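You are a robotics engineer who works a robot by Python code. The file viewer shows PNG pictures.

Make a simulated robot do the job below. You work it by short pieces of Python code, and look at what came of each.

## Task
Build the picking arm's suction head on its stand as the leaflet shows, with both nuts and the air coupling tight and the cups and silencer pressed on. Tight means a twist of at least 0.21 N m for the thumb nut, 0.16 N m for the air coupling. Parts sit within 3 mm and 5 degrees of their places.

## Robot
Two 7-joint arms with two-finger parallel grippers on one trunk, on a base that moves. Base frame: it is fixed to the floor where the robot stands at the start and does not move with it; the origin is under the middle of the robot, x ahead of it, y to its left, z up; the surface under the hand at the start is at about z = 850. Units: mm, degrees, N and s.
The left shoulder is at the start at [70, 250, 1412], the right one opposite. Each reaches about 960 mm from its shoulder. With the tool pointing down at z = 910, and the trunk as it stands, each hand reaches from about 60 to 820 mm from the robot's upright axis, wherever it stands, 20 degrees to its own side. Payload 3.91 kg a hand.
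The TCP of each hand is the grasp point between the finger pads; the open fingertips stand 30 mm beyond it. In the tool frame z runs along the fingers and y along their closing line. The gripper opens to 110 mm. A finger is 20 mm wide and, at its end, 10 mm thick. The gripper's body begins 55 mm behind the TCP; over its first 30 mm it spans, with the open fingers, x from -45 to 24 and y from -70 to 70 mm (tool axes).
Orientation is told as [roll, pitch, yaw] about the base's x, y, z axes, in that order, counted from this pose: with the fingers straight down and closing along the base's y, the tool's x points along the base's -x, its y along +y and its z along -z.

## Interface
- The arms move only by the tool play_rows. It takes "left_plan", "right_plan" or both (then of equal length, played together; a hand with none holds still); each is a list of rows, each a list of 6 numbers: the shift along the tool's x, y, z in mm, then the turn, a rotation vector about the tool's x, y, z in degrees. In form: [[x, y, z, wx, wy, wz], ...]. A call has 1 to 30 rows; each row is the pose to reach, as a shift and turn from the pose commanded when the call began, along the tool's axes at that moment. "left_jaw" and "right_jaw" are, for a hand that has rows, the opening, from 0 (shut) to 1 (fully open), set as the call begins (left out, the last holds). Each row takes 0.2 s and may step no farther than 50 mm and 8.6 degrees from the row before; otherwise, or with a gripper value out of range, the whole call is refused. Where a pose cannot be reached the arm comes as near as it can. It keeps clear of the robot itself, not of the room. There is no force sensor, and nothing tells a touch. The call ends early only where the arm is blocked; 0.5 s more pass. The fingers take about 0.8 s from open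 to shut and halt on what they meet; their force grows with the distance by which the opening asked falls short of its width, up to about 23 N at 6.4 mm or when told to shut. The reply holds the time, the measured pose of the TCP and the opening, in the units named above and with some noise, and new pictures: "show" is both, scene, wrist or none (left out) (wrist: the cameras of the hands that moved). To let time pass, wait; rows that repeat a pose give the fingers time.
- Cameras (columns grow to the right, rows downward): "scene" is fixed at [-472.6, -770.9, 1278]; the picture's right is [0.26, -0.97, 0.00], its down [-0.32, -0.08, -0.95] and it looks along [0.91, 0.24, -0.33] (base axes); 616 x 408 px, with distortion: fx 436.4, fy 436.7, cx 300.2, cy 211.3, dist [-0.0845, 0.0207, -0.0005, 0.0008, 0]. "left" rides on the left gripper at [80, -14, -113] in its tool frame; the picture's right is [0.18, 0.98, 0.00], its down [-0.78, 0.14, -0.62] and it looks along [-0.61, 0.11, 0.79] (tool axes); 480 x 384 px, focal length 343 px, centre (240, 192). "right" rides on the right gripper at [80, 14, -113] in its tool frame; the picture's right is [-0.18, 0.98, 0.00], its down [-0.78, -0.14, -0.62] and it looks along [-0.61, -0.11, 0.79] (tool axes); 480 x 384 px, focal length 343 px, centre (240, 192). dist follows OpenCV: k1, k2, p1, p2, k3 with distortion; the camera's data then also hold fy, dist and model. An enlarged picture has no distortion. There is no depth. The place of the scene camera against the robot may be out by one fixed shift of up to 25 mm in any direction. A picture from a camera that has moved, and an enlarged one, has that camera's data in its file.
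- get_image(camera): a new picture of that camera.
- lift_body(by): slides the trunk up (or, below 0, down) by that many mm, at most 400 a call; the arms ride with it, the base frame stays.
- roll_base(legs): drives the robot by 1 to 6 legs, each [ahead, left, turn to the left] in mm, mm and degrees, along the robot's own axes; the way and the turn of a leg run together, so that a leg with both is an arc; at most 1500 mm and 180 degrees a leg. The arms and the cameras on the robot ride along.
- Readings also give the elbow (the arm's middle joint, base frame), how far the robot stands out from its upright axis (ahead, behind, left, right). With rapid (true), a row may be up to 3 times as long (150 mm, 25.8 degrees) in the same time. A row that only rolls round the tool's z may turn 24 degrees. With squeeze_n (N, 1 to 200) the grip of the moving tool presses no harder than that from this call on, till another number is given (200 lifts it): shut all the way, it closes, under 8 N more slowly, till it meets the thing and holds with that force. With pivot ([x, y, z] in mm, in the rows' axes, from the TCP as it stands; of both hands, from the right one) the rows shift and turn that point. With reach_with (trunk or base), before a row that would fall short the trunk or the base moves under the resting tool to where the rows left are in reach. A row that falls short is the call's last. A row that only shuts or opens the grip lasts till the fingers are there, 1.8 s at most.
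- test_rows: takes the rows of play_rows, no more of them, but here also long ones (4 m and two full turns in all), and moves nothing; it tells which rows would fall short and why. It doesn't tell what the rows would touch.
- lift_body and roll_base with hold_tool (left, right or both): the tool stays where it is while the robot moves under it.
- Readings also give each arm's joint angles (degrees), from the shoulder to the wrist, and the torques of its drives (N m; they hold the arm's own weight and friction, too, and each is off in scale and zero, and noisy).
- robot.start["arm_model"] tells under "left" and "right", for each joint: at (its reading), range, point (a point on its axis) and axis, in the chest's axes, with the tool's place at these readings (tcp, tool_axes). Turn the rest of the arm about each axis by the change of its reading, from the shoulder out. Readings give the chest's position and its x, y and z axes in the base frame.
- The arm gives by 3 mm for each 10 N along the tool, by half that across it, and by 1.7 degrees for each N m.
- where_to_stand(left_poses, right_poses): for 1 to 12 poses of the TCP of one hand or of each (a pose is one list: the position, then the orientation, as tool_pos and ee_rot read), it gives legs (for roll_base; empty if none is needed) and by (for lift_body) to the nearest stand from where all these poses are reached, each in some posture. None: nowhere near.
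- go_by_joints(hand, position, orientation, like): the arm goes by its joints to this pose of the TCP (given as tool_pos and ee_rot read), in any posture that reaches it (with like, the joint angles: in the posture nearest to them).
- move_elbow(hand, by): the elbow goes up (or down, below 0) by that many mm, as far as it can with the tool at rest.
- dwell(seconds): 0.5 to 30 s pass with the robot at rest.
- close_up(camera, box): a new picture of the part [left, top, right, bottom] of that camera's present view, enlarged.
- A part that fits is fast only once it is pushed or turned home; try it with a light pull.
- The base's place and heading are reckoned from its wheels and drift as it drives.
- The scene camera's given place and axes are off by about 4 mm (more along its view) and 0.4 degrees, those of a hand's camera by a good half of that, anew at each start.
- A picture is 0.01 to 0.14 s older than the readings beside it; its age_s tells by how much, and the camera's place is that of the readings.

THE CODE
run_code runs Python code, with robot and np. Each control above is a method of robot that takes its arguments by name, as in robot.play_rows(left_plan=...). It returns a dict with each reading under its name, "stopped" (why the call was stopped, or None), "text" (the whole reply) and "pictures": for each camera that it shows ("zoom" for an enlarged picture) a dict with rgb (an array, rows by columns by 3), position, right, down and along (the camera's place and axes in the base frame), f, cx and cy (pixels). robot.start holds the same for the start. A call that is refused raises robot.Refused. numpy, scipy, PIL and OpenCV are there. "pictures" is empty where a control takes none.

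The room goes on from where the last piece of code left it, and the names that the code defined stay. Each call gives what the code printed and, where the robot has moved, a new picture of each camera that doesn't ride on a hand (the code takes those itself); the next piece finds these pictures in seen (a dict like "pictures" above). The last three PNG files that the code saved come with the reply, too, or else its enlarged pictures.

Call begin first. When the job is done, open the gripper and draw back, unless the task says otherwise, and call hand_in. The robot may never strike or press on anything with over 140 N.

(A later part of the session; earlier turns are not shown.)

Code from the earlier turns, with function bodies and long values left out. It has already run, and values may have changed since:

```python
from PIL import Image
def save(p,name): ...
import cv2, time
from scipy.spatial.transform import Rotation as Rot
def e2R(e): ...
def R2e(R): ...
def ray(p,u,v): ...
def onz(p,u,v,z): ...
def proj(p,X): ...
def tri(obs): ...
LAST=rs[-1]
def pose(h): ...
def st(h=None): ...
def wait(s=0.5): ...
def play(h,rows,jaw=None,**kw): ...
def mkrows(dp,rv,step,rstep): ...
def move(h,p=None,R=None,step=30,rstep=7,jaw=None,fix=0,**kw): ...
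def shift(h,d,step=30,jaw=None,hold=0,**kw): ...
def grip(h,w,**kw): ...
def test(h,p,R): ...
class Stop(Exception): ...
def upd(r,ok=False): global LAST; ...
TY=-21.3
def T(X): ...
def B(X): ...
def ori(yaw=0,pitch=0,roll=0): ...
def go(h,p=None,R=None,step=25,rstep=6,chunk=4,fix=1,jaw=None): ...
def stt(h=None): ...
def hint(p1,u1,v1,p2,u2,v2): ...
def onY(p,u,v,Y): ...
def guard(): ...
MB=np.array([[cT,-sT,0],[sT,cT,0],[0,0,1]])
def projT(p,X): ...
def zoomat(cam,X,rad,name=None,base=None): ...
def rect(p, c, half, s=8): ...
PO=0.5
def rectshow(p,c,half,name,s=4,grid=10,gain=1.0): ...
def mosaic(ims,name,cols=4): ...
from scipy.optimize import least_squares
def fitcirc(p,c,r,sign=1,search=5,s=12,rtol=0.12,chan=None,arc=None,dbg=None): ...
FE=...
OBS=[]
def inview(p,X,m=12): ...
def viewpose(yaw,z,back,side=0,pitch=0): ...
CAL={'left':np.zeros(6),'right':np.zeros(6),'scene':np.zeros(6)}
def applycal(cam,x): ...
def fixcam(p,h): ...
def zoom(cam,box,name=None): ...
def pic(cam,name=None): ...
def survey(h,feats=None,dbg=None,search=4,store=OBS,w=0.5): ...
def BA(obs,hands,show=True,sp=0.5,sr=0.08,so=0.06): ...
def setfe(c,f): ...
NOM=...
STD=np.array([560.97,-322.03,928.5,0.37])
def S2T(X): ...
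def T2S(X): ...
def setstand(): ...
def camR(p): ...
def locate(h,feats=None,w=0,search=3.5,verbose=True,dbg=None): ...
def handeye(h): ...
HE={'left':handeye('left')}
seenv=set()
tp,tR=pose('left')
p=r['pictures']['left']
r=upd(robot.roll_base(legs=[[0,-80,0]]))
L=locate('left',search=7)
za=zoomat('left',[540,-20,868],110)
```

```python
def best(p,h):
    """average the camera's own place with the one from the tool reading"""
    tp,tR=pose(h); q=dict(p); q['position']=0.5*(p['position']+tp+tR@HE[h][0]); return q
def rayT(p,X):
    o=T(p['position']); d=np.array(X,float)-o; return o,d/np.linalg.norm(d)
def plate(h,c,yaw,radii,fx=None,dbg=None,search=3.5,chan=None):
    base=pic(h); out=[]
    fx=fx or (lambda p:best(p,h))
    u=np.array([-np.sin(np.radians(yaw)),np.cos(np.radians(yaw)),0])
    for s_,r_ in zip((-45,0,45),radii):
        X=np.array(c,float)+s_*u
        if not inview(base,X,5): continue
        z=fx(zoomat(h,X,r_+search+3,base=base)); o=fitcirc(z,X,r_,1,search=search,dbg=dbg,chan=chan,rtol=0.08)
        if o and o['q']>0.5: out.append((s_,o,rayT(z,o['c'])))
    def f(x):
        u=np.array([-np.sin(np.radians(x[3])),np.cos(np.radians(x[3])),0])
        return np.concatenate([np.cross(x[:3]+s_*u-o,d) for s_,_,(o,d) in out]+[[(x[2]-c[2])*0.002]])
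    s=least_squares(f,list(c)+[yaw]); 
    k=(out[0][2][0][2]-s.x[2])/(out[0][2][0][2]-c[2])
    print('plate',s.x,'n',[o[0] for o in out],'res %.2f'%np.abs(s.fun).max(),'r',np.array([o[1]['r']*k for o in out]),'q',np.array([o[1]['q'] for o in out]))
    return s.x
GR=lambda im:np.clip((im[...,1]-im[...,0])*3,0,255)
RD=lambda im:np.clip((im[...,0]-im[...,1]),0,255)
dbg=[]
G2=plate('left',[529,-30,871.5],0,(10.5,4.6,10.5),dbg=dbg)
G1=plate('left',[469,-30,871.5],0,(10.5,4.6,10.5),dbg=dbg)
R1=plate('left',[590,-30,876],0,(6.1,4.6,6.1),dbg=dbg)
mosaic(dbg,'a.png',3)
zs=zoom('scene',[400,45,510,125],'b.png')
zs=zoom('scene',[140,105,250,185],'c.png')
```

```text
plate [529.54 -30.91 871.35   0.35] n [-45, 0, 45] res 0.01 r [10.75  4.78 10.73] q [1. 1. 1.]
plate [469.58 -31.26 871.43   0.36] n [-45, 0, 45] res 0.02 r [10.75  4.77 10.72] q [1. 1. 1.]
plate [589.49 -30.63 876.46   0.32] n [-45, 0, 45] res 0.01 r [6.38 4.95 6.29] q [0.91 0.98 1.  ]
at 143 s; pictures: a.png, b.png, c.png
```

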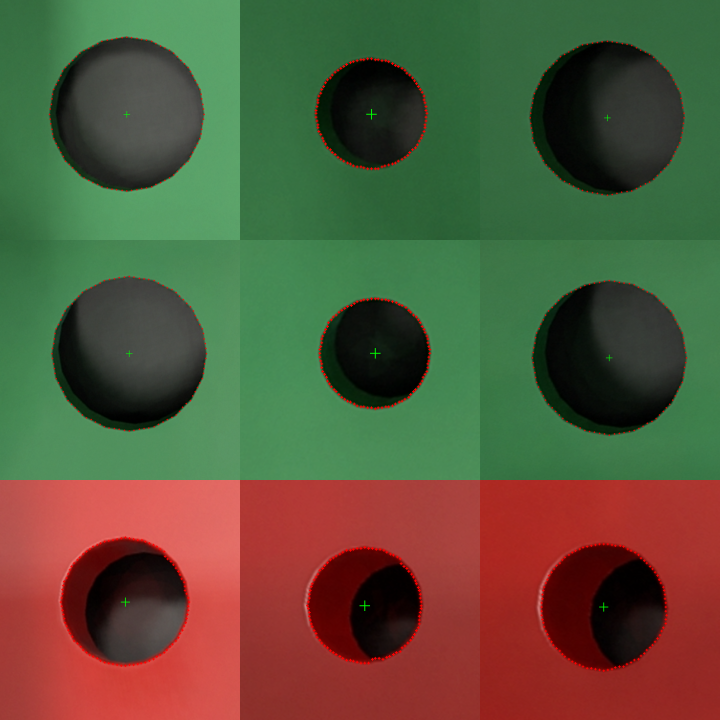

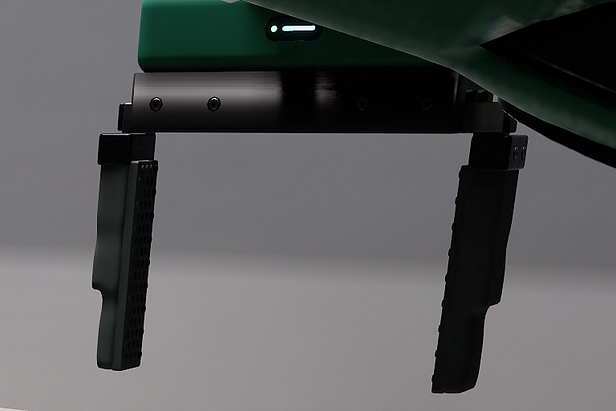

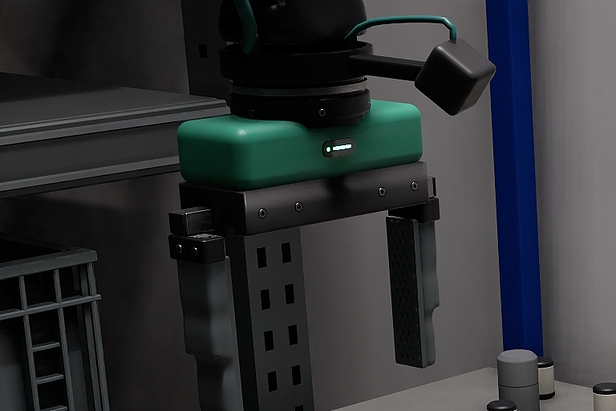

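```python
def toolof(p,h):
    R=camR(p)@HE[h][1].T; return T(p['position']-R@HE[h][0]),R
def nudge(h,dT,dR=None,step=4,hold=1,jaw=None,rstep=4,**kw):
    """relative move: dT in table axes, dR a base-frame rotation matrix"""
    _,Rc=pose(h); dp=Rc.T@B(dT)
    rv=np.zeros(3) if dR is None else Rc.T@Rot.from_matrix(dR).as_rotvec(degrees=True)
    n=mkrows(dp,rv,step,rstep)
    rows=[list(dp*(i+1)/n)+list(rv*(i+1)/n) for i in range(n)]; rows+=[rows[-1]]*hold
    r=play(h,rows,jaw,**kw); guard(); return r
def toward(h,pT,R,step=8,**kw):
    tp,tR=toolof(best(pic(h),h),h)
    return nudge(h,np.array(pT,float)-tp,R@tR.T,step=step,**kw)
go('left',B([G2[0],G2[1],930]),ori(90+G2[3],0),chunk=2,fix=0,jaw=50/110); stt('left')
toward('left',[G2[0],G2[1],915],ori(90+G2[3]))
dbg=[]; G2=plate('left',G2[:3],G2[3],(10.75,4.75,10.75),dbg=dbg); print(toolof(best(pic('left'),'left'),'left')[0])
pic('left','a.png'); zs=zoom('scene',[135,180,245,253],'c.png')
```

```text
left T [528.77 -31.26 930.9 ] [ 0.   0.  90.5] w 49.9 q [81.1, 39.4, -125.8, 103.5, -110.1, 52.2, -16.6] elbT [ 423.  240. 1356.]
plate [529.73 -32.25 870.49   0.35] n [-45, 0, 45] res 0.00 r [10.77  4.81 10.75] q [1.   1.   0.97]
[529.66 -32.08 913.77]
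at 146 s; pictures: scene, a.png, c.png
```

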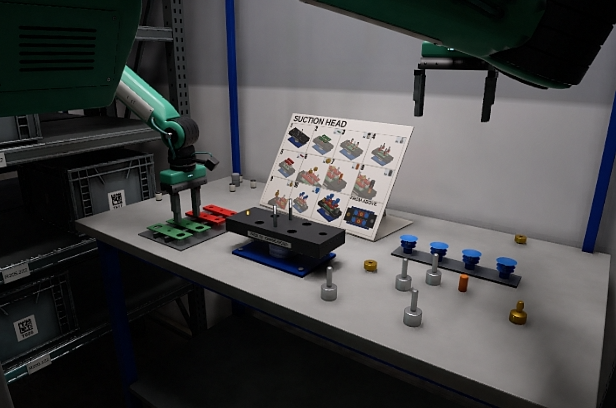

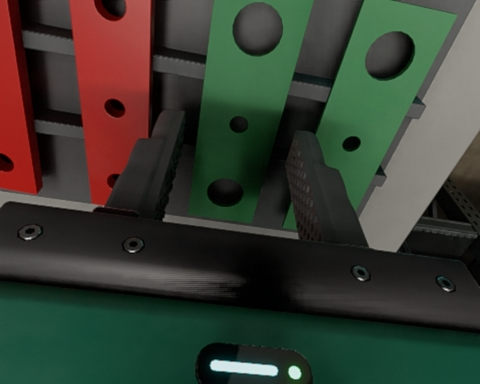

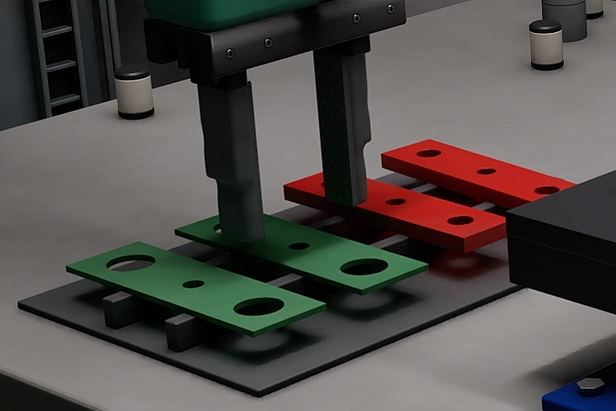

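```python
def draw(p,segs,name=None,col=(255,255,0),gain=1.0):
    im=np.clip(np.asarray(p['rgb']).astype(float)*gain,0,255).astype(np.uint8).copy()
    for sg in segs:
        uv=(projT(p,np.array(sg,float))-PO)
        cv2.polylines(im,[np.round(uv*16).astype(np.int32)],False,col,1,cv2.LINE_AA,4)
    if name: Image.fromarray(im).save(name)
    return im
def toolpts(p,h,pts):
    tp,R=toolof(p,h); return tp+(np.array(pts,float)@R.T)@MB
def fingersegs(p,h,w):
    return [toolpts(p,h,[[10,s*w/2,0],[10,s*w/2,30],[-10,s*w/2,30],[-10,s*w/2,0]]) for s in (1,-1)]+[toolpts(p,h,[[10,s*w/2,30],[10,s*(w/2+10),30],[10,s*(w/2+10),10]]) for s in (1,-1)]
base=pic('left'); w=LAST['left_width']; ims=[]
for s_ in (-1,1):
    z=zoomat('left',toolpts(base,'left',[[0,s_*w/2,26]])[0],17,base=base)
    ims.append(draw(z,fingersegs(z,'left',w),gain=2.5))
mosaic(ims,'a.png')
dbg=[]; Ls=locate('scene',search=14,dbg=dbg); print(Ls['x'],Ls['keys'],Ls['err']); mosaic(dbg,'b.png')
```

```text
Traceback (most recent call last):
  File "code32", line 18, in <module>
    dbg=[]; Ls=locate('scene',search=14,dbg=dbg); print(Ls['x'],Ls['keys'],Ls['err']); mosaic(dbg,'b.png')
               ~~~~~~^^^^^^^^^^^^^^^^^^^^^^^^^^^
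  File "code26", line 19, in locate
    if len(obs)<1: raise Stop('no features')
                   ^^^^^^^^^^^^^^^^^^^^^^^^^
Stop: no features
at 146 s; pictures: a.png
```

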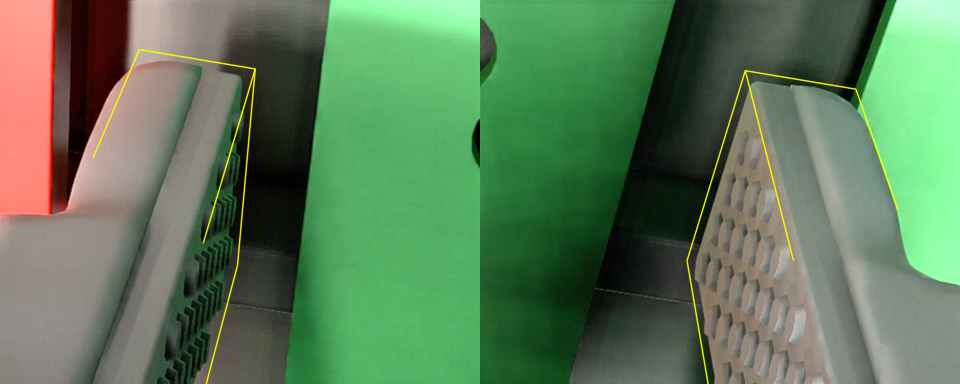

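```python
tp,tR=toolof(best(pic('left'),'left'),'left')
nudge('left',G2[:3]+[0,0,24.5]-tp,step=6)
G2b=plate('left',G2[:3],G2[3],(10.75,4.75,10.75)); tp,tR=toolof(best(pic('left'),'left'),'left'); print('rel',G2b[:3]-tp)
grip('left',0,squeeze_n=20); wait(0.5); stt('left')
G2b=plate('left',G2[:3],G2[3],(10.75,4.75,10.75)); tp,tR=toolof(best(pic('left'),'left'),'left'); print('rel',G2b[:3]-tp)
nudge('left',[0,0,25],step=8)
G2c=plate('left',G2b[:3]+[0,0,25],G2[3],(10.75,4.75,10.75)); tp,tR=toolof(best(pic('left'),'left'),'left'); print('rel',G2c[:3]-tp)
pic('left','a.png'); zs=zoom('scene',[135,170,245,243],'c.png')
```

```text
plate [529.93 -32.61 870.67   0.31] n [-45, 0] res 0.00 r [10.77  4.79] q [1. 1.]
rel [  0.87   0.25 -24.34]
left T [528.89 -32.93 895.6 ] [ 0.1 -0.4 90.6] w 39.6 q [75.6, 38.5, -123.1, 99.5, -112.8, 52.1, -17.3] elbT [ 418.  235. 1321.]
plate [529.   -32.01 871.8    0.32] n [-45, 0] res 0.00 r [10.76  4.81] q [1. 1.]
rel [  0.12   0.35 -24.63]
plate [528.95 -31.11 895.42   0.44] n [-45, 0] res 0.00 r [10.76  4.79] q [1.   0.97]
rel [  0.18   0.32 -24.64]
at 150 s; pictures: scene, a.png, c.png
```

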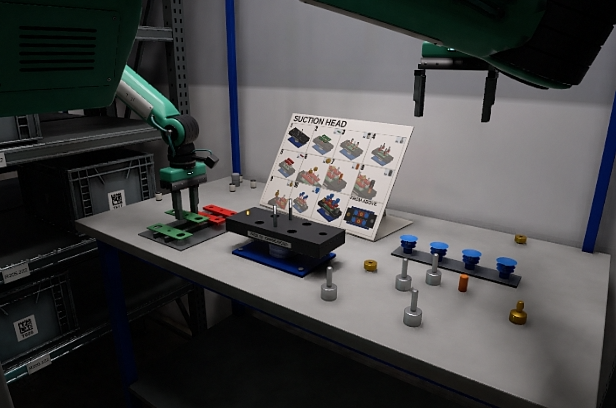

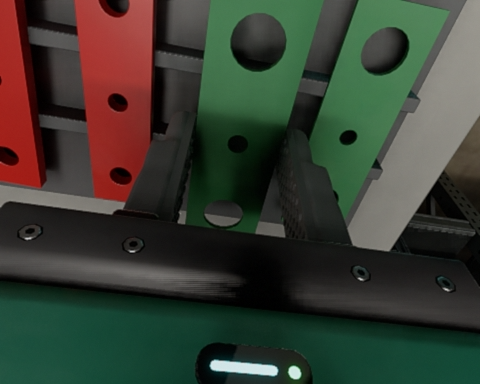

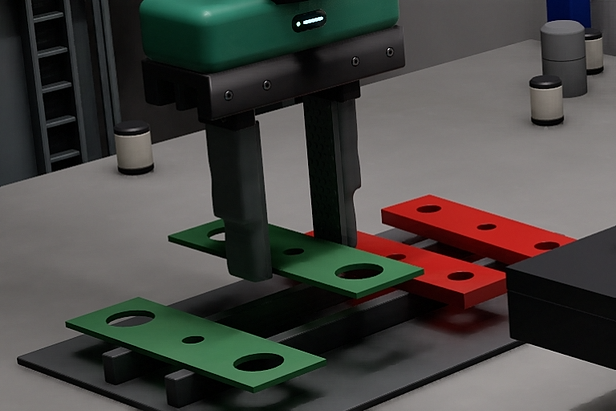

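```python
def inhand(h,X,yaw=None):
    tp,tR=toolof(best(pic(h),h),h)
    off=tR.T@B(np.array(X[:3])-tp)
    return off,(None if yaw is None else yaw-(R2e(tR)[2]-TY))
OFF,DY=inhand('left',G2c,G2c[3]); print(OFF,DY)
def partS(L,off): return T2S(T(L['p']+L['R']@off))
def servo(h,tgtS,off,R,tol=0.25,it=5,feats=None,ztol=1.0,step=5,search=3.5,verbose=True):
    """bring tool point off to tgtS (stand frame) and the tool to orientation R (true)"""
    for i in range(it+1):
        L=locate(h,feats,verbose=False,search=search)
        cur=partS(L,off); e=S2T(tgtS)-S2T(cur); dR=R@L['R'].T; rv=Rot.from_matrix(dR).as_rotvec(degrees=True)
        if verbose: print(' part',cur,'rot err',T(rv),L['keys'],'maxerr %.2f'%L['err'].max())
        if L['n']<2 or L['err'].max()>0.3: raise Stop('poor fix')
        if (np.hypot(*e[:2])<tol and abs(e[2])<ztol and np.linalg.norm(rv)<0.5) or i==it: break
        if np.linalg.norm(rv)<0.3: dR=np.eye(3)
        d=T(B(e)+L['R']@off-dR@L['R']@off)
        nudge(h,d,dR,step=step)
    return L
RG=ori(STD[3]-DY)
go('left',B([530,-40,1035]),RG,chunk=3,fix=0)
go('left',B(S2T([27,0,106])),RG,chunk=4,fix=0); stt('left')
dbg=[]; L=locate('left',dbg=dbg); print(partS(L,OFF)); mosaic(dbg,'b.png'); pic('left','a.png');
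```

```text
[-0.19 -0.2  24.64] -90.22778447100572
Traceback (most recent call last):
  File "code34", line 21, in <module>
    go('left',B([530,-40,1035]),RG,chunk=3,fix=0)
    ~~^^^^^^^^^^^^^^^^^^^^^^^^^^^^^^^^^^^^^^^^^^^
  File "code12", line 21, in go
    guard()
    ~~~~~^^
  File "code20", line 5, in guard
    if l[1]>LIM: raise Stop('left elbow near rack %s'%l)
                 ^^^^^^^^^^^^^^^^^^^^^^^^^^^^^^^^^^^^^^^
Stop: left elbow near rack [ 407.01  263.44 1400.4 ]
at 153 s; pictures: scene
```

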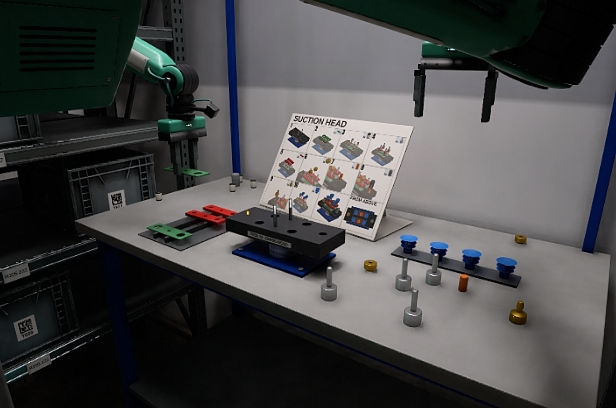

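```python
stt('left'); print(LAST['stands out'])
go('left',B([570,-130,1035]),RG,chunk=3,fix=0); stt('left')
go('left',B(S2T([27,0,106])),RG,chunk=4,fix=0); stt('left')
dbg=[]; L=locate('left',dbg=dbg); print(partS(L,OFF)); mosaic(dbg,'b.png'); pic('left','a.png');
```

```text
left T [ 529.38  -42.72 1038.  ] [ 0.1 -0.3 90.5] w 39.6 q [89.5, 44.3, -119.4, 113.6, -103.5, 63.3, -17.2] elbT [ 407.  263. 1400.]
[659.0, 290.0, 598.0, 652.0]
left T [ 570.93 -128.38 1032.3 ] [-0.2  0.  90.6] w 39.6 q [87.0, 31.0, -115.4, 103.6, -99.9, 64.5, -14.4] elbT [ 463.  185. 1385.]
left T [ 590.11 -322.36 1033.3 ] [ 0.1  0.1 90.5] w 39.6 q [82.4, 5.4, -109.4, 83.4, -95.7, 69.0, -9.5] elbT [ 506.   18. 1360.]
loc left ['h_fr', 's_f'] maxerr 0.00 toolS [ 29.44  -0.62 105.84] rot [ 0.15  0.15 90.28] true-read [ 0.31 -0.1   1.04]
[29.58 -0.5  81.19]
at 157 s; pictures: scene, b.png, a.png
```

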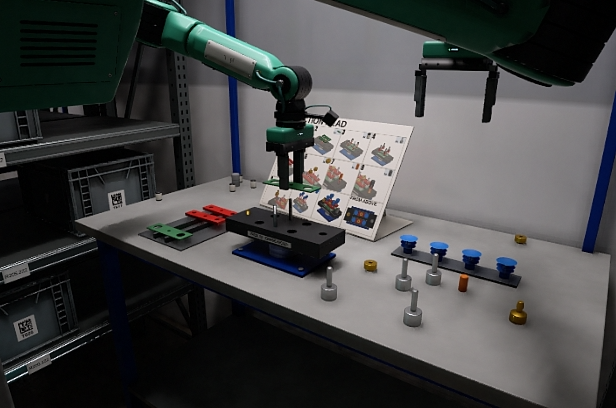

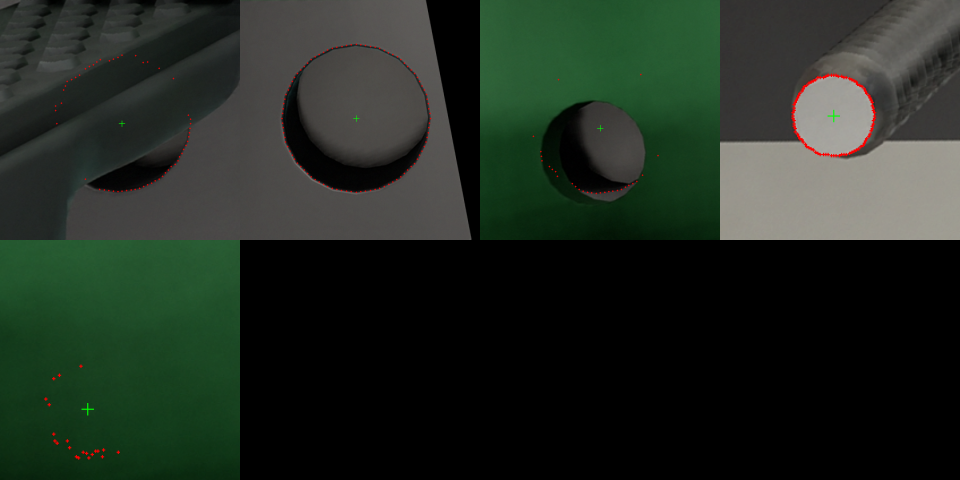

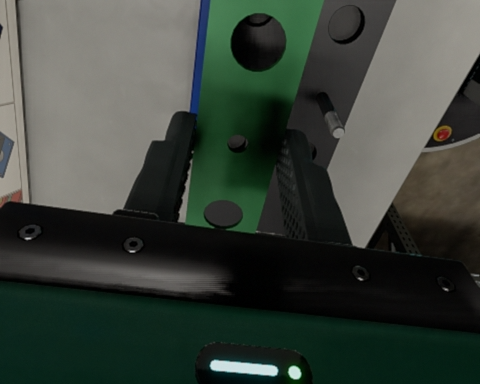

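```python
L=servo('left',[27,0,57],OFF,RG,feats=['h_fr','s_f','h_fl'])
b=pic('left'); z=zoomat('left',S2T([27,0,55]),14,'a.png',base=b)
zs=zoom('scene',[250,165,340,225],'c.png')
```

```text
part [29.57 -0.5  81.19] rot err [ 0.15 -0.15 -0.05] ['h_fr', 's_f'] maxerr 0.00
 part [26.96  0.26 57.98] rot err [ 0.2  -0.17 -0.09] ['h_fr', 's_f'] maxerr 0.00
 part [26.12  0.08 58.03] rot err [ 0.15 -0.14  0.01] ['h_fr', 's_f'] maxerr 0.00
 part [27.78  0.64 56.82] rot err [ 0.19 -0.14 -0.04] ['h_fr', 's_f'] maxerr 0.00
 part [26.7   0.37 56.84] rot err [ 0.16 -0.12  0.04] ['h_fr', 's_f'] maxerr 0.00
 part [26.53 -0.43 56.72] rot err [ 0.16 -0.13 -0.01] ['h_fr', 's_f'] maxerr 0.01
at 161 s; pictures: scene, a.png, c.png
```

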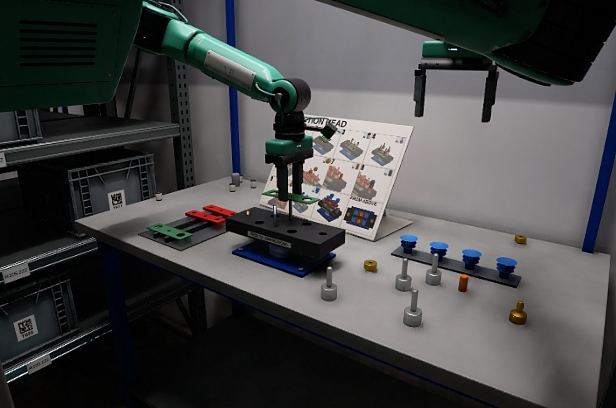

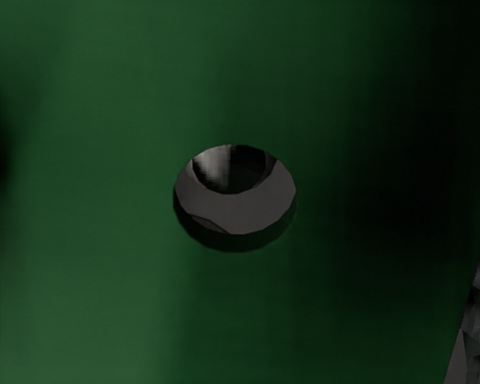

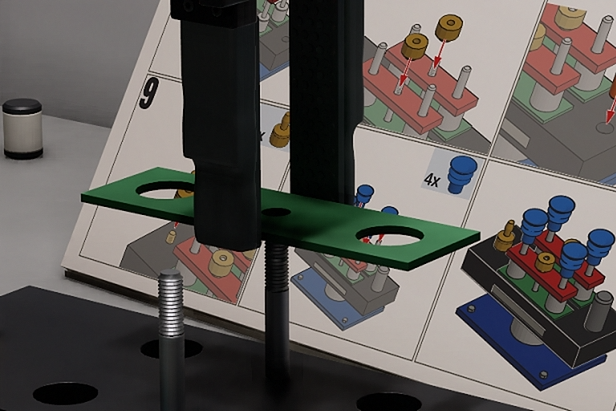

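```python
def servo(h,tgtS,off,R,tol=0.35,it=6,feats=None,ztol=1.0,step=5,search=3.5,verbose=True,gain=0.65):
    for i in range(it+1):
        L=locate(h,feats,verbose=False,search=search)
        cur=partS(L,off); e=S2T(tgtS)-S2T(cur); dR=R@L['R'].T; rv=Rot.from_matrix(dR).as_rotvec(degrees=True)
        if verbose: print(' part',cur,'rot err',T(rv),L['keys'],'maxerr %.2f'%L['err'].max())
        if L['n']<2 or L['err'].max()>0.3: raise Stop('poor fix')
        if (np.hypot(*e[:2])<tol and abs(e[2])<ztol and np.linalg.norm(rv)<0.5) or i==it: break
        if np.linalg.norm(rv)<0.35: dR=np.eye(3)
        e=np.where(np.abs(e)<1.2,e*gain,e)
        d=T(B(e)+L['R']@off-dR@L['R']@off)
        nudge(h,d,dR,step=step)
    return L
def where(h,off,feats=None):
    L=locate(h,feats,verbose=False); c=partS(L,off)
    print(' at',c,'rot',R2e(L['R'])-[0,0,TY+STD[3]],L['keys'],'err %.2f'%L['err'].max(),'read-true',T(pose(h)[0])-L['pT']); return L,c
F=['h_fr','s_f','h_fl']
nudge('left',[0.3,0.3,-12],step=3); L,c=where('left',OFF,F)
b=pic('left'); z=zoomat('left',S2T([27,0,48]),14,'a.png',base=b)
Gc=plate('left',S2T(c),STD[3],(10.75,4.75,10.75),fx=L['fix']); print(T2S(Gc[:3]))
```

```text
at [27.39  0.32 44.48] rot [ 0.14  0.18 90.36] ['h_fr'] err 0.00 read-true [-0.46 -0.77 -0.42]
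plate [ 588.23 -321.22  972.25    0.51] n [-45, 0] res 0.00 r [10.81  4.91] q [1.   0.53]
[27.26  0.64 43.75]
at 162 s; pictures: scene, a.png
```

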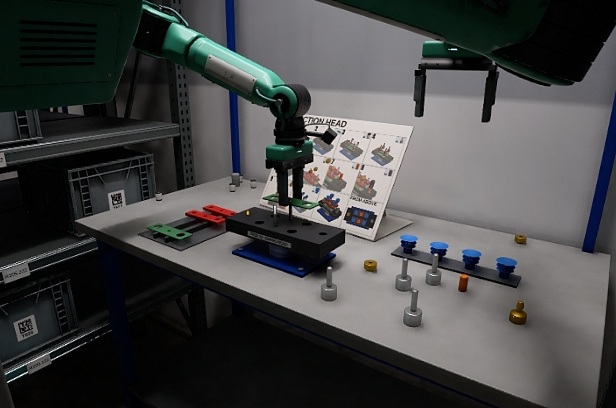

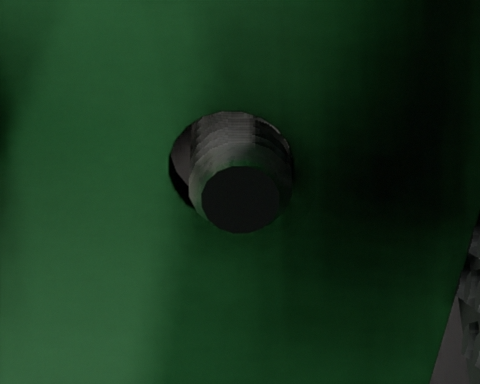

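```python
_fc=fitcirc
def fitcirc(p,c,r,sign=1,dbg=None,**kw):
    if sign!=0: return _fc(p,c,r,sign,dbg=dbg,**kw)
    ds=[[],[]]; os_=[_fc(p,c,r,s_,dbg=d,**kw) for s_,d in zip((-1,1),ds)]
    sc=[(-1 if o is None else o['q']-2*abs(o['r']/r-1)) for o in os_]; i=int(np.argmax(sc))
    if dbg is not None: dbg+=ds[i]
    return os_[i]
NOM['s_f'][4]=0; NOM['s_b'][4]=0; setstand()
F=['h_fr','s_f','h_fl','s_b']
nudge('left',[-0.2,-0.3,-20],step=4); L,c=where('left',OFF,F)
nudge('left',[(27-c[0])*.7,-c[1]*.7,10-c[2]],step=4); L,c=where('left',OFF,F)
pic('left','a.png'); zs=zoom('scene',[250,180,340,240],'c.png')
```

```text
at [27.03  0.34 25.2 ] rot [ 0.19  0.18 90.29] ['h_fr', 's_b'] err 0.00 read-true [-0.33  0.31 -0.95]
 at [26.13 -0.03  8.79] rot [ 0.25  0.16 90.25] ['h_fr'] err 0.00 read-true [-0.63  0.67  0.57]
at 165 s; pictures: scene, a.png, c.png
```

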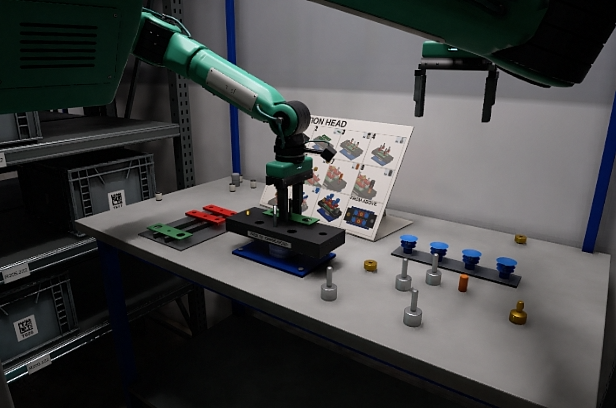

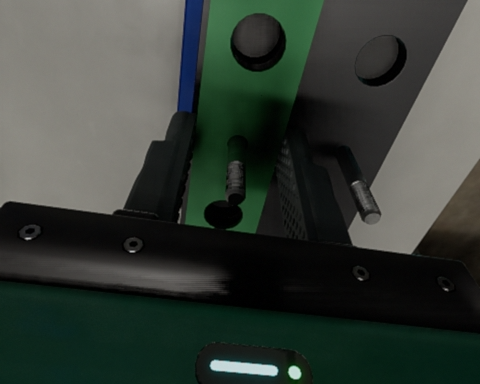

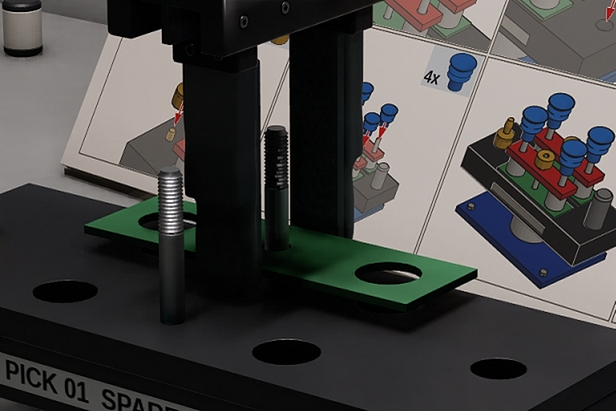

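```python
def inview(p,X,m=12):
    u,v=projT(p,X); lim=(205+57*u/480) if p['h']=='left' else (268-50*u/480)
    return m<u<480-m and m<v<lim-10
L=servo('left',[27,0,6.2],OFF,RG,feats=F,ztol=0.6,it=4)
grip('left',45); wait(0.5)
nudge('left',[0,0,65],step=10)
ACTIVE=['h_fl','h_fr','h_n','s_f','s_b','nip']
L=locate('left'); dbg=[]
Gc=plate('left',S2T([27,0,3]),STD[3],(10.75,4.75,10.75),fx=L['fix'],dbg=dbg); print(T2S(Gc[:3])); mosaic(dbg,'b.png'); pic('left','a.png');
```

```text
part [26.55 -0.23  9.83] rot err [ 0.17 -0.22 -0.05] ['h_fr', 's_b'] maxerr 0.00
 part [26.89 -0.07  4.83] rot err [ 0.18 -0.14  0.05] ['h_fr'] maxerr 0.00
Traceback (most recent call last):
  File "code39", line 5, in <module>
    L=servo('left',[27,0,6.2],OFF,RG,feats=F,ztol=0.6,it=4)
  File "code37", line 7, in servo
    if L['n']<2 or L['err'].max()>0.3: raise Stop('poor fix')
                                       ^^^^^^^^^^^^^^^^^^^^^^
Stop: poor fix
at 166 s; pictures: scene, 660_zoom.png, 661_zoom.png, 662_zoom.png
```

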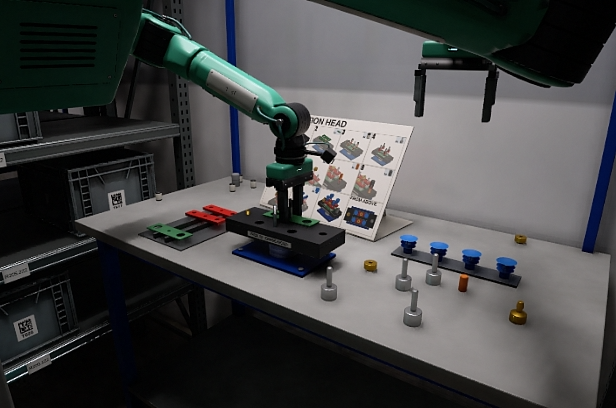

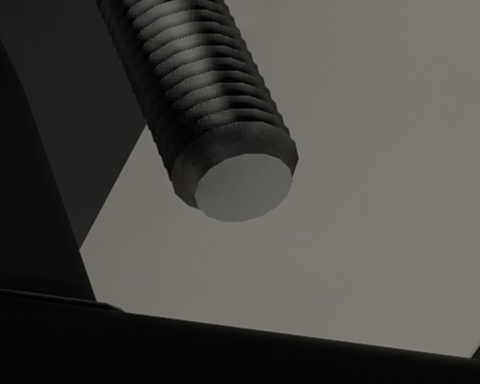

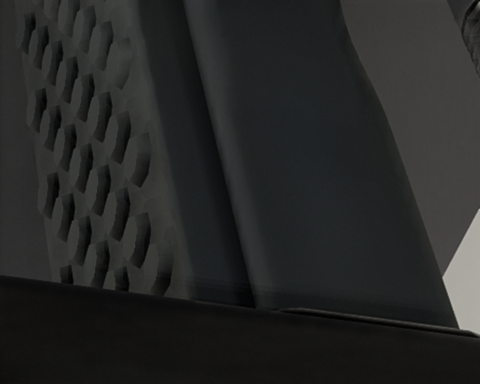

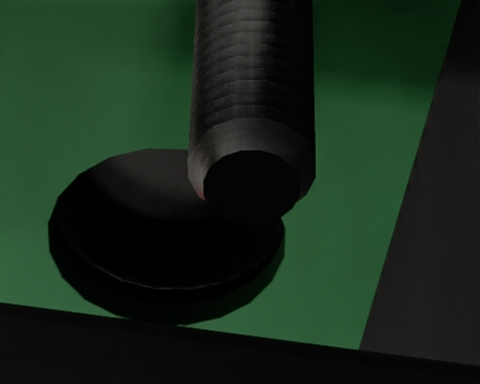

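```python
grip('left',45); wait(0.5)
nudge('left',[0,0,65],step=10)
ACTIVE=['h_fl','h_fr','h_n','s_f','s_b','nip']
L=locate('left'); dbg=[]
Gc=plate('left',S2T([27,0,3]),STD[3],(10.75,4.75,10.75),fx=L['fix'],dbg=dbg); print(T2S(Gc[:3])); mosaic(dbg,'b.png'); pic('left','a.png');
for k in FE:
    rr=[]
    for o in OBS:
        if o['k']==k and o['t']>93.5:
            po,_=applycal(o['cam'],CAL['left']); rr.append(o['r'])
    print(k,np.mean(rr),np.std(rr))
```

```text
loc left ['h_fr', 's_f', 's_b', 'nip'] maxerr 0.01 toolS [27.02 -0.21 95.82] rot [ 0.17  0.17 90.26] true-read [ 0.91 -0.02  0.92]
plate [ 587.54 -322.03  931.7     0.49] n [-45, 0, 45] res 0.03 r [10.75  4.84 10.73] q [0.64 0.73 0.99]
[26.57 -0.17  3.2 ]
h_fl 10.685314051617622 0.03285257455337531
h_fr 10.7060462298403 0.0334540998597778
h_bl 10.66756774135042 0.05784578375431184
h_br 10.686910533159658 0.05189242675419584
h_n 8.697401813417455 0.036521710755653906
s_f 2.9936621862631214 0.014128298490531006
s_b 2.9888765786043194 0.01094589624681218
nip 3.9848686609291684 0.014766010435494649
at 169 s; pictures: scene, b.png, a.png
```

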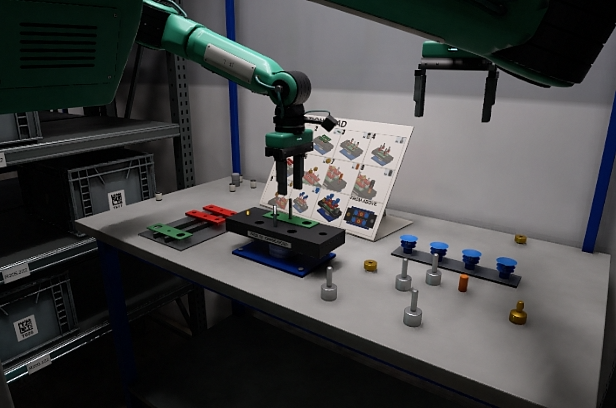

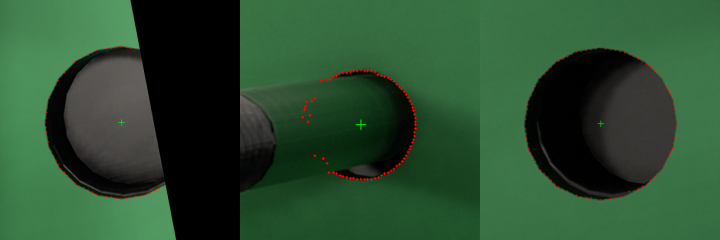

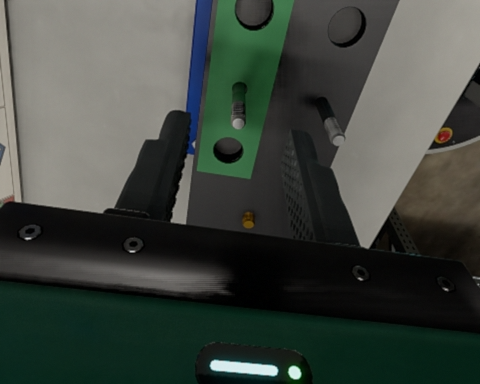

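```python
def learn(h,name,XS,r,sign,L=None,search=3,dbg=None,**kw):
    L=L or locate(h,verbose=False)
    z=L['fix'](zoomat(h,S2T(XS),r+search+3)); o=fitcirc(z,S2T(XS),r,sign,search=search,dbg=dbg,**kw)
    c=T2S(o['c']); print(name,c,'r %.2f q %.2f'%(o['r'],o['q']))
    if name: NOM[name]=list(c)+[o['r'],sign]; setstand()
    return c,o
go('left',B(S2T([0,-30,110])),RG,fix=0)
L=locate('left')
learn('left','g_bl',[27,45,3],10.75,1,L); learn('left','g_br',[27,-45,3],10.75,1,L)
ACTIVE=['h_fl','h_fr','h_n','s_f','s_b','nip','g_bl','g_br']
r=upd(robot.roll_base(legs=[[-30,-35,0]])); stt(); print(T(LAST['robot x, y, heading'][:2]),LAST['robot x, y, heading'])
go('left',B([490,-140,1035]),ori(90.4),chunk=3,fix=0,jaw=50/110); stt('left')
go('left',B([G1[0],G1[1]-1,940]),ori(90+G1[3],0),chunk=2,fix=0); stt('left')
toward('left',[G1[0],G1[1]-1,915],ori(90+G1[3]))
G1=plate('left',G1[:3],G1[3],(10.75,4.75,10.75),search=5); print(toolof(best(pic('left'),'left'),'left')[0]); stt('left'); pic('left','a.png');
```

```text
loc left ['h_fl', 'h_fr', 's_f'] maxerr 0.01 toolS [  0.91 -30.09 111.14] rot [ 0.11  0.09 90.25] true-read [ 0.7  -0.2  -0.26]
g_bl [26.53 44.89  3.  ] r 10.73 q 0.73
g_br [ 26.65 -45.22   3.  ] r 10.81 q 0.89
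left T [ 530.13 -389.86 1039.4 ] [ 0.   0.  90.4] w 44.6 q [83.0, 2.1, -109.5, 85.0, -95.7, 69.6, -4.7] elbT [ 477.  -43. 1361.]
right T [ 618.72 -675.17 1201.1 ] [-0.1  0.   0.2] w 110.0 q [59.9, 54.3, -51.1, 95.5, 73.5, -104.5, 33.4] elbT [ 304. -856. 1306.]
[  15.09 -291.42] [-91.8, -277.0, -20.8]
left T [ 488.87 -141.16 1034.  ] [ 0.1  0.1 90.5] w 49.8 q [88.3, 35.9, -118.3, 113.4, -104.0, 63.8, -8.8] elbT [ 413.  181. 1395.]
left T [469.44 -29.92 939.8 ] [ 0.1  0.3 90.6] w 49.8 q [79.4, 47.2, -124.2, 108.7, -114.1, 53.6, -18.2] elbT [ 355.  244. 1358.]
plate [469.38 -33.46 870.57   0.41] n [-45, 0, 45] res 0.01 r [10.77  4.79 10.74] q [1.   1.   0.98]
[469.85 -35.36 915.93]
left T [470.14 -34.48 916.3 ] [-0.2 -0.1 90.1] w 49.8 q [77.9, 45.0, -125.6, 106.4, -115.9, 51.6, -16.9] elbT [ 362.  235. 1347.]
at 179 s; pictures: scene, a.png
```

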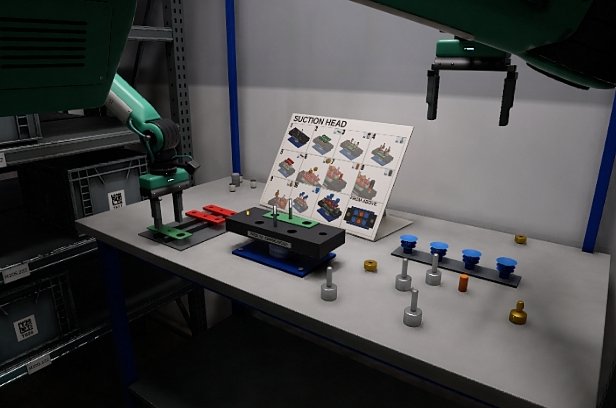

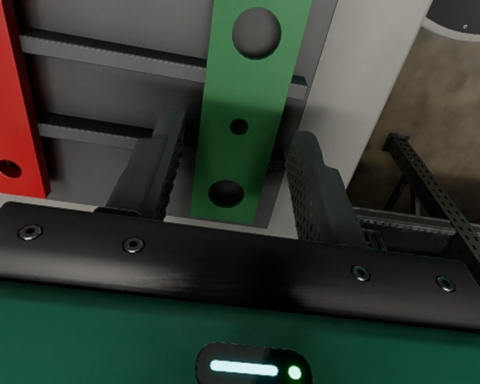

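```python
def toolnow(h): return toolof(best(pic(h),h),h)
GH=(10.75,4.75,10.75)
tp,tR=toolnow('left')
nudge('left',G1[:3]+[0,0,24.8]-tp,step=6)
Gb=plate('left',G1[:3],G1[3],GH); print('rel',Gb[:3]-toolnow('left')[0])
grip('left',0,squeeze_n=20); wait(0.5); stt('left')
nudge('left',[0,0,25],step=8)
Gc=plate('left',Gb[:3]+[0,0,25],G1[3],GH); OFF,DY=inhand('left',Gc,Gc[3]); print(OFF,DY)
RG=ori(STD[3]-DY)
go('left',B([500,-110,1035]),RG,chunk=3,fix=0); stt('left')
go('left',B(S2T([0,-20,106])),RG,chunk=4,fix=0); stt('left')
L=locate('left',search=5)
go('left',B(S2T([-27,0,100])-(L['pT']-T(pose('left')[0]))),RG,fix=0)
dbg=[]; L=locate('left',dbg=dbg,search=5); print(partS(L,OFF)); mosaic(dbg,'b.png'); pic('left','a.png');
```

```text
plate [469.07 -31.61 871.74   0.32] n [-45, 0, 45] res 0.01 r [10.77  4.8  10.74] q [1.   1.   0.95]
rel [  1.36   0.03 -24.74]
left T [467.84 -31.62 896.9 ] [ 0.1  0.  90.1] w 39.7 q [75.6, 44.0, -125.6, 103.9, -116.7, 50.1, -17.2] elbT [ 362.  230. 1333.]
plate [468.38 -32.05 896.21   0.3 ] n [-45, 0, 45] res 0.01 r [10.75  4.78 10.76] q [1.   0.96 0.8 ]
[ 0.44 -0.22 24.88] -89.7820354492495
left T [ 498.74 -108.66 1035.8 ] [ 0.   0.  90.1] w 39.7 q [88.0, 40.1, -118.3, 112.9, -104.2, 63.7, -13.8] elbT [ 395.  205. 1394.]
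left T [ 561.57 -341.11 1033.8 ] [-0.1  0.1 90.6] w 39.7 q [83.1, 7.3, -110.2, 85.0, -95.8, 68.4, -9.7] elbT [ 473.   -5. 1363.]
Traceback (most recent call last):
  File "code42", line 13, in <module>
    L=locate('left',search=5)
  File "code26", line 19, in locate
    if len(obs)<1: raise Stop('no features')
                   ^^^^^^^^^^^^^^^^^^^^^^^^^
Stop: no features
at 189 s; pictures: scene, 730_zoom.png, 731_zoom.png, 732_zoom.png
```

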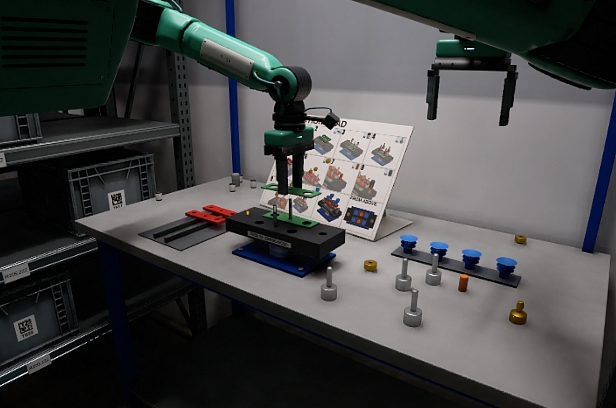

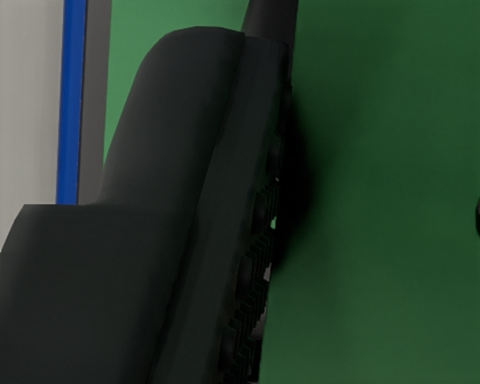

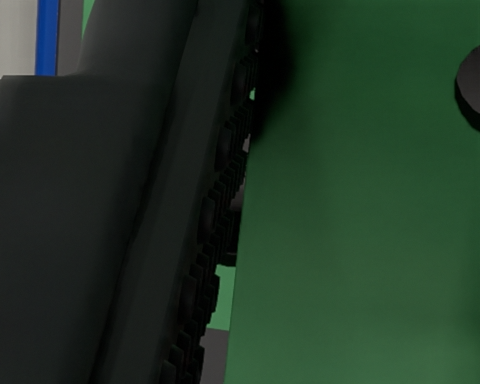

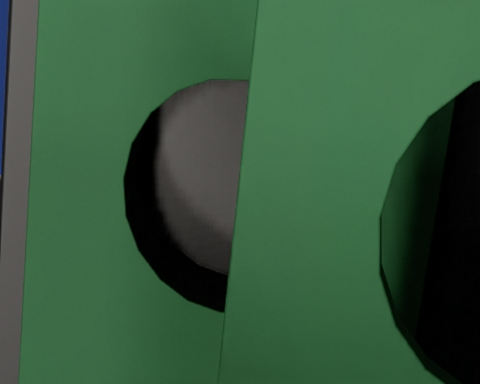

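```python
for k in ('h_fl','h_fr','h_bl','h_br'): NOM[k][3]=10.72
NOM['h_n'][3]=8.72; NOM['s_f'][3]=NOM['s_b'][3]=3.0; NOM['nip'][3]=4.0; NOM['g_bl'][3]=NOM['g_br'][3]=10.76; setstand()
QMIN=0.6
def survey(h,feats=None,dbg=None,search=4,store=OBS,w=0.5):
    if w: wait(w)
    base=pic(h); out={}
    tp,tR=pose(h) if h!='scene' else (None,None)
    for k in (feats or FE):
        f=FE[k]
        if h!='scene' and not inview(base,f[:3]): continue
        z=zoomat(h,f[:3],f[3]+search+3,base=base)
        o=fitcirc(z,f[:3],f[3],f[4],search=search,dbg=dbg,rtol=0.06)
        if o is None or o['q']<QMIN or abs(o['r']/f[3]-1)>0.07: continue
        out[k]=o
        d=B(o['c'])-z['position']; xy=np.array([d@z['right'],d@z['down']])/(d@z['along'])
        if store is not None: store.append(dict(h=h,k=k,xy=xy,cam=z['raw'],tp=tp,tR=tR,t=LAST['time'],r=o['r'],c=o['c'],H=-d[2],q=o['q']))
    return out
def locate(h,feats=None,w=0,search=3.5,verbose=True,dbg=None):
    obs=[]; survey(h,feats or ACTIVE,store=obs,w=w,search=search,dbg=dbg)
    while True:
        if len(obs)<1: raise Stop('no features')
        P0,RC0=applycal(obs[0]['cam'],CAL[h])
        X=np.array([B(FE[o['k']][:3]) for o in obs]); XY=np.array([o['xy'] for o in obs])
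        ra=np.array([o['r']/o['H'] for o in obs]); rn=np.array([FE[o['k']][3] for o in obs]); wq=np.array([1 if o['q']>0.85 else 0.5 for o in obs])
        def res(x):
            d=(X-P0-x[:3])@(Rot.from_rotvec(x[3:],degrees=True).as_matrix()@RC0); return d[:,:2]-XY*d[:,2:]
        pr=[2.0,2.0,0.9]+[0.1]*3
        s=least_squares(lambda x:np.r_[(res(x)*wq[:,None]).ravel()/0.04,wq*(ra*(P0[2]+x[2]-X[:,2])-rn)/0.035,x/pr],np.zeros(6),loss='soft_l1',f_scale=2)
        x=s.x; e=np.linalg.norm(res(x),axis=1)
        if e.max()>0.3 and len(obs)>2: obs.pop(int(e.argmax())); continue
        break
    dR=Rot.from_rotvec(x[3:],degrees=True).as_matrix()
    def fix(p):
        q=dict(p); q['position']=p['position']+x[:3]; q['right'],q['down'],q['along']=(dR@camR(p)).T; return q
    L=dict(fix=fix,x=x,n=len(obs),err=e,keys=[o['k'] for o in obs],P=P0+x[:3],RC=dR@RC0)
    L['R']=L['RC']@HE[h][1].T; L['p']=L['P']-L['R']@HE[h][0]; L['pT']=T(L['p'])
    if verbose: print('loc',h,L['keys'],'maxerr %.2f'%e.max(),'toolS',T2S(L['pT']),'rot',R2e(L['R'])-[0,0,TY+STD[3]],'true-read',L['pT']-T(pose(h)[0]))
    return L
go('left',B(S2T([-27,0,92])),RG,fix=0)
dbg=[]; L=locate('left',dbg=dbg,search=5); print(partS(L,OFF)); mosaic(dbg,'b.png'); pic('left','a.png');
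```

```text
loc left ['s_b', 'g_bl'] maxerr 0.04 toolS [-25.8    0.18  92.73] rot [ 0.18 -0.43 89.76] true-read [ 0.97 -0.72  0.13]
[-25.66  -0.08  67.85]
at 191 s; pictures: scene, b.png, a.png
```

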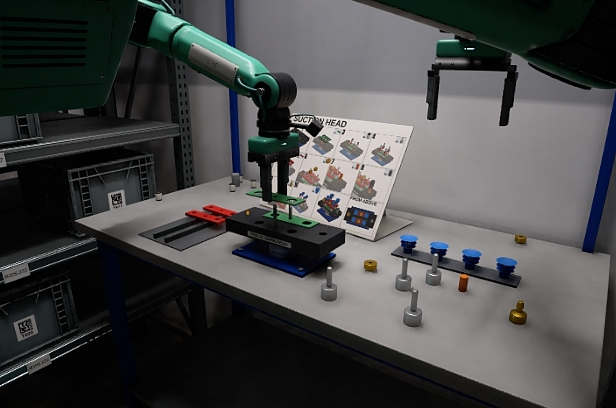

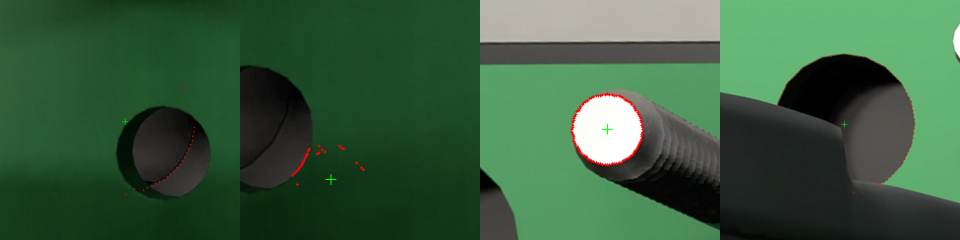

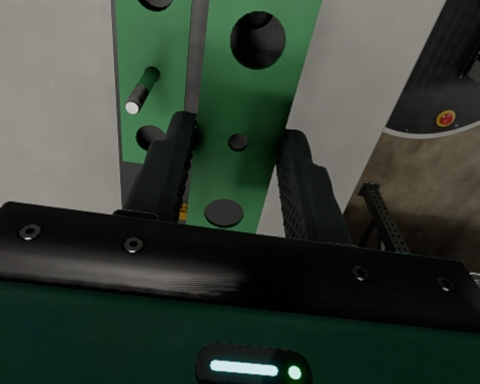

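```python
F=['s_b','g_bl','g_br']
def servo(h,tgtS,off,R,tol=0.35,it=6,feats=None,ztol=1.0,step=5,search=3.5,verbose=True,gain=0.65,nmin=1):
    for i in range(it+1):
        L=locate(h,feats,verbose=False,search=search)
        cur=partS(L,off); e=S2T(tgtS)-S2T(cur); dR=R@L['R'].T; rv=Rot.from_matrix(dR).as_rotvec(degrees=True)
        if verbose: print(' part',cur,'rot err',T(rv),L['keys'],'maxerr %.2f'%L['err'].max())
        if L['n']<nmin or L['err'].max()>0.3: raise Stop('poor fix')
        if (np.hypot(*e[:2])<tol and abs(e[2])<ztol and np.linalg.norm(rv)<0.5) or i==it: break
        if np.linalg.norm(rv)<0.35: dR=np.eye(3)
        e=np.where(np.abs(e)<1.2,e*gain,e)
        d=T(B(e)+L['R']@off-dR@L['R']@off)
        nudge(h,d,dR,step=step)
    L['e']=e; L['c']=cur
    return L
L=servo('left',[-27,0,56],OFF,RG,feats=F)
if np.hypot(*L['e'][:2])<0.7:
    nudge('left',[L['e'][0]*.6,L['e'][1]*.6,-11],step=3); L,c=where('left',OFF,F)
b=pic('left'); z=zoomat('left',S2T([-27,0,48]),14,'a.png',base=b)
```

```text
part [-25.63  -0.02  67.73] rot err [-0.43 -0.18  0.03] ['s_b', 'g_bl'] maxerr 0.04
 part [-27.62  -0.97  56.44] rot err [-0.04 -0.08  0.09] ['s_b', 'g_bl'] maxerr 0.02
 part [-27.74  -0.47  56.25] rot err [-0.05  0.09  0.01] ['s_b', 'g_bl'] maxerr 0.04
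 part [-26.14   0.26  54.96] rot err [-0.05 -0.06  0.05] ['s_b', 'g_bl'] maxerr 0.02
 part [-26.17   0.74  55.9 ] rot err [-0.08  0.01  0.06] ['s_b', 'g_bl'] maxerr 0.01
 part [-27.31  -0.18  56.13] rot err [-0.04  0.1   0.06] ['s_b', 'g_bl'] maxerr 0.03
 part [-27.43   0.38  56.32] rot err [-0.05  0.08  0.01] ['s_b', 'g_bl'] maxerr 0.03
 at [-27.09   0.13  44.38] rot [-0.08 -0.16 89.7 ] ['s_b'] err 0.00 read-true [-0.19 -0.12  1.44]
at 196 s; pictures: scene, a.png
```

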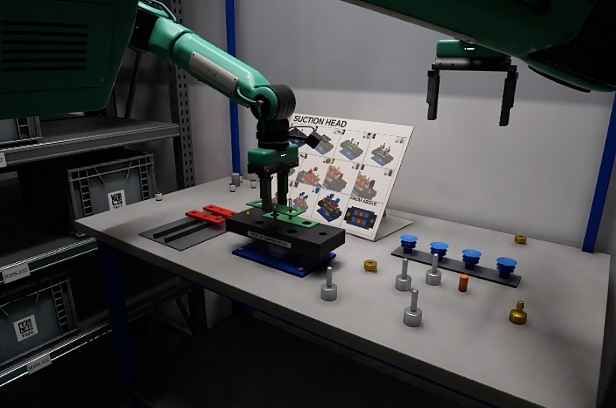

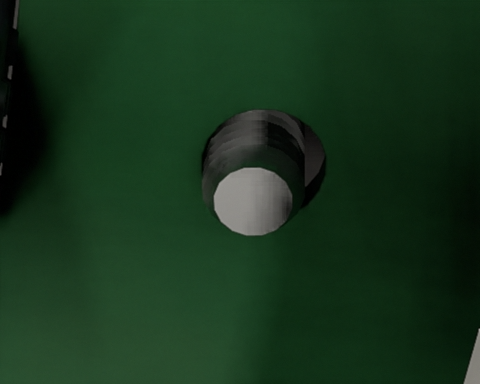

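```python
F=['s_b','s_f','g_bl','g_br']
nudge('left',[0,0,-30],step=4); L,c=where('left',OFF,F)
L=servo('left',[-27,0,6.3],OFF,RG,feats=F,ztol=0.7,it=4,tol=0.5)
grip('left',44); wait(0.5)
nudge('left',[0,0,70],step=10)
go('left',B(S2T([0,-25,110])),RG,fix=0)
ACTIVE=['h_n','s_f','s_b','nip','g_bl','g_br']
L=locate('left'); dbg=[]
learn('left','g_fl',[-27,45,3],10.75,1,L,dbg=dbg); learn('left','g_fr',[-27,-45,3],10.75,1,L,dbg=dbg)
mosaic(dbg,'b.png'); pic('left','a.png');
```

```text
at [-27.35  -0.95  16.37] rot [-0.25  0.16 89.81] ['s_b', 's_f'] err 0.00 read-true [-1.19  0.42  0.26]
 part [-27.35  -0.95  16.36] rot err [ 0.16  0.25 -0.03] ['s_b', 's_f'] maxerr 0.00
 part [-27.28  -0.9    6.19] rot err [0.24 0.28 0.08] ['s_b', 's_f', 'g_br'] maxerr 0.04
 part [-27.46  -0.63   6.29] rot err [-0.21 -0.16  0.03] ['s_b', 's_f', 'g_br'] maxerr 0.04
 part [-26.6    0.57   6.25] rot err [-0.17 -0.11  0.03] ['s_b', 's_f'] maxerr 0.01
 part [-26.82  -0.22   5.3 ] rot err [-0.18 -0.12 -0.04] ['s_b', 's_f', 'g_br'] maxerr 0.04
loc left ['g_bl', 'g_br'] maxerr 0.04 toolS [ -0.06 -24.45 111.27] rot [ 0.02  0.01 89.72] true-read [-1.18 -1.13  1.07]
g_fl [-28.17  45.29   3.  ] r 10.71 q 1.00
g_fr [-28.19 -44.71   3.  ] r 10.74 q 1.00
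at 205 s; pictures: scene, b.png, a.png
```

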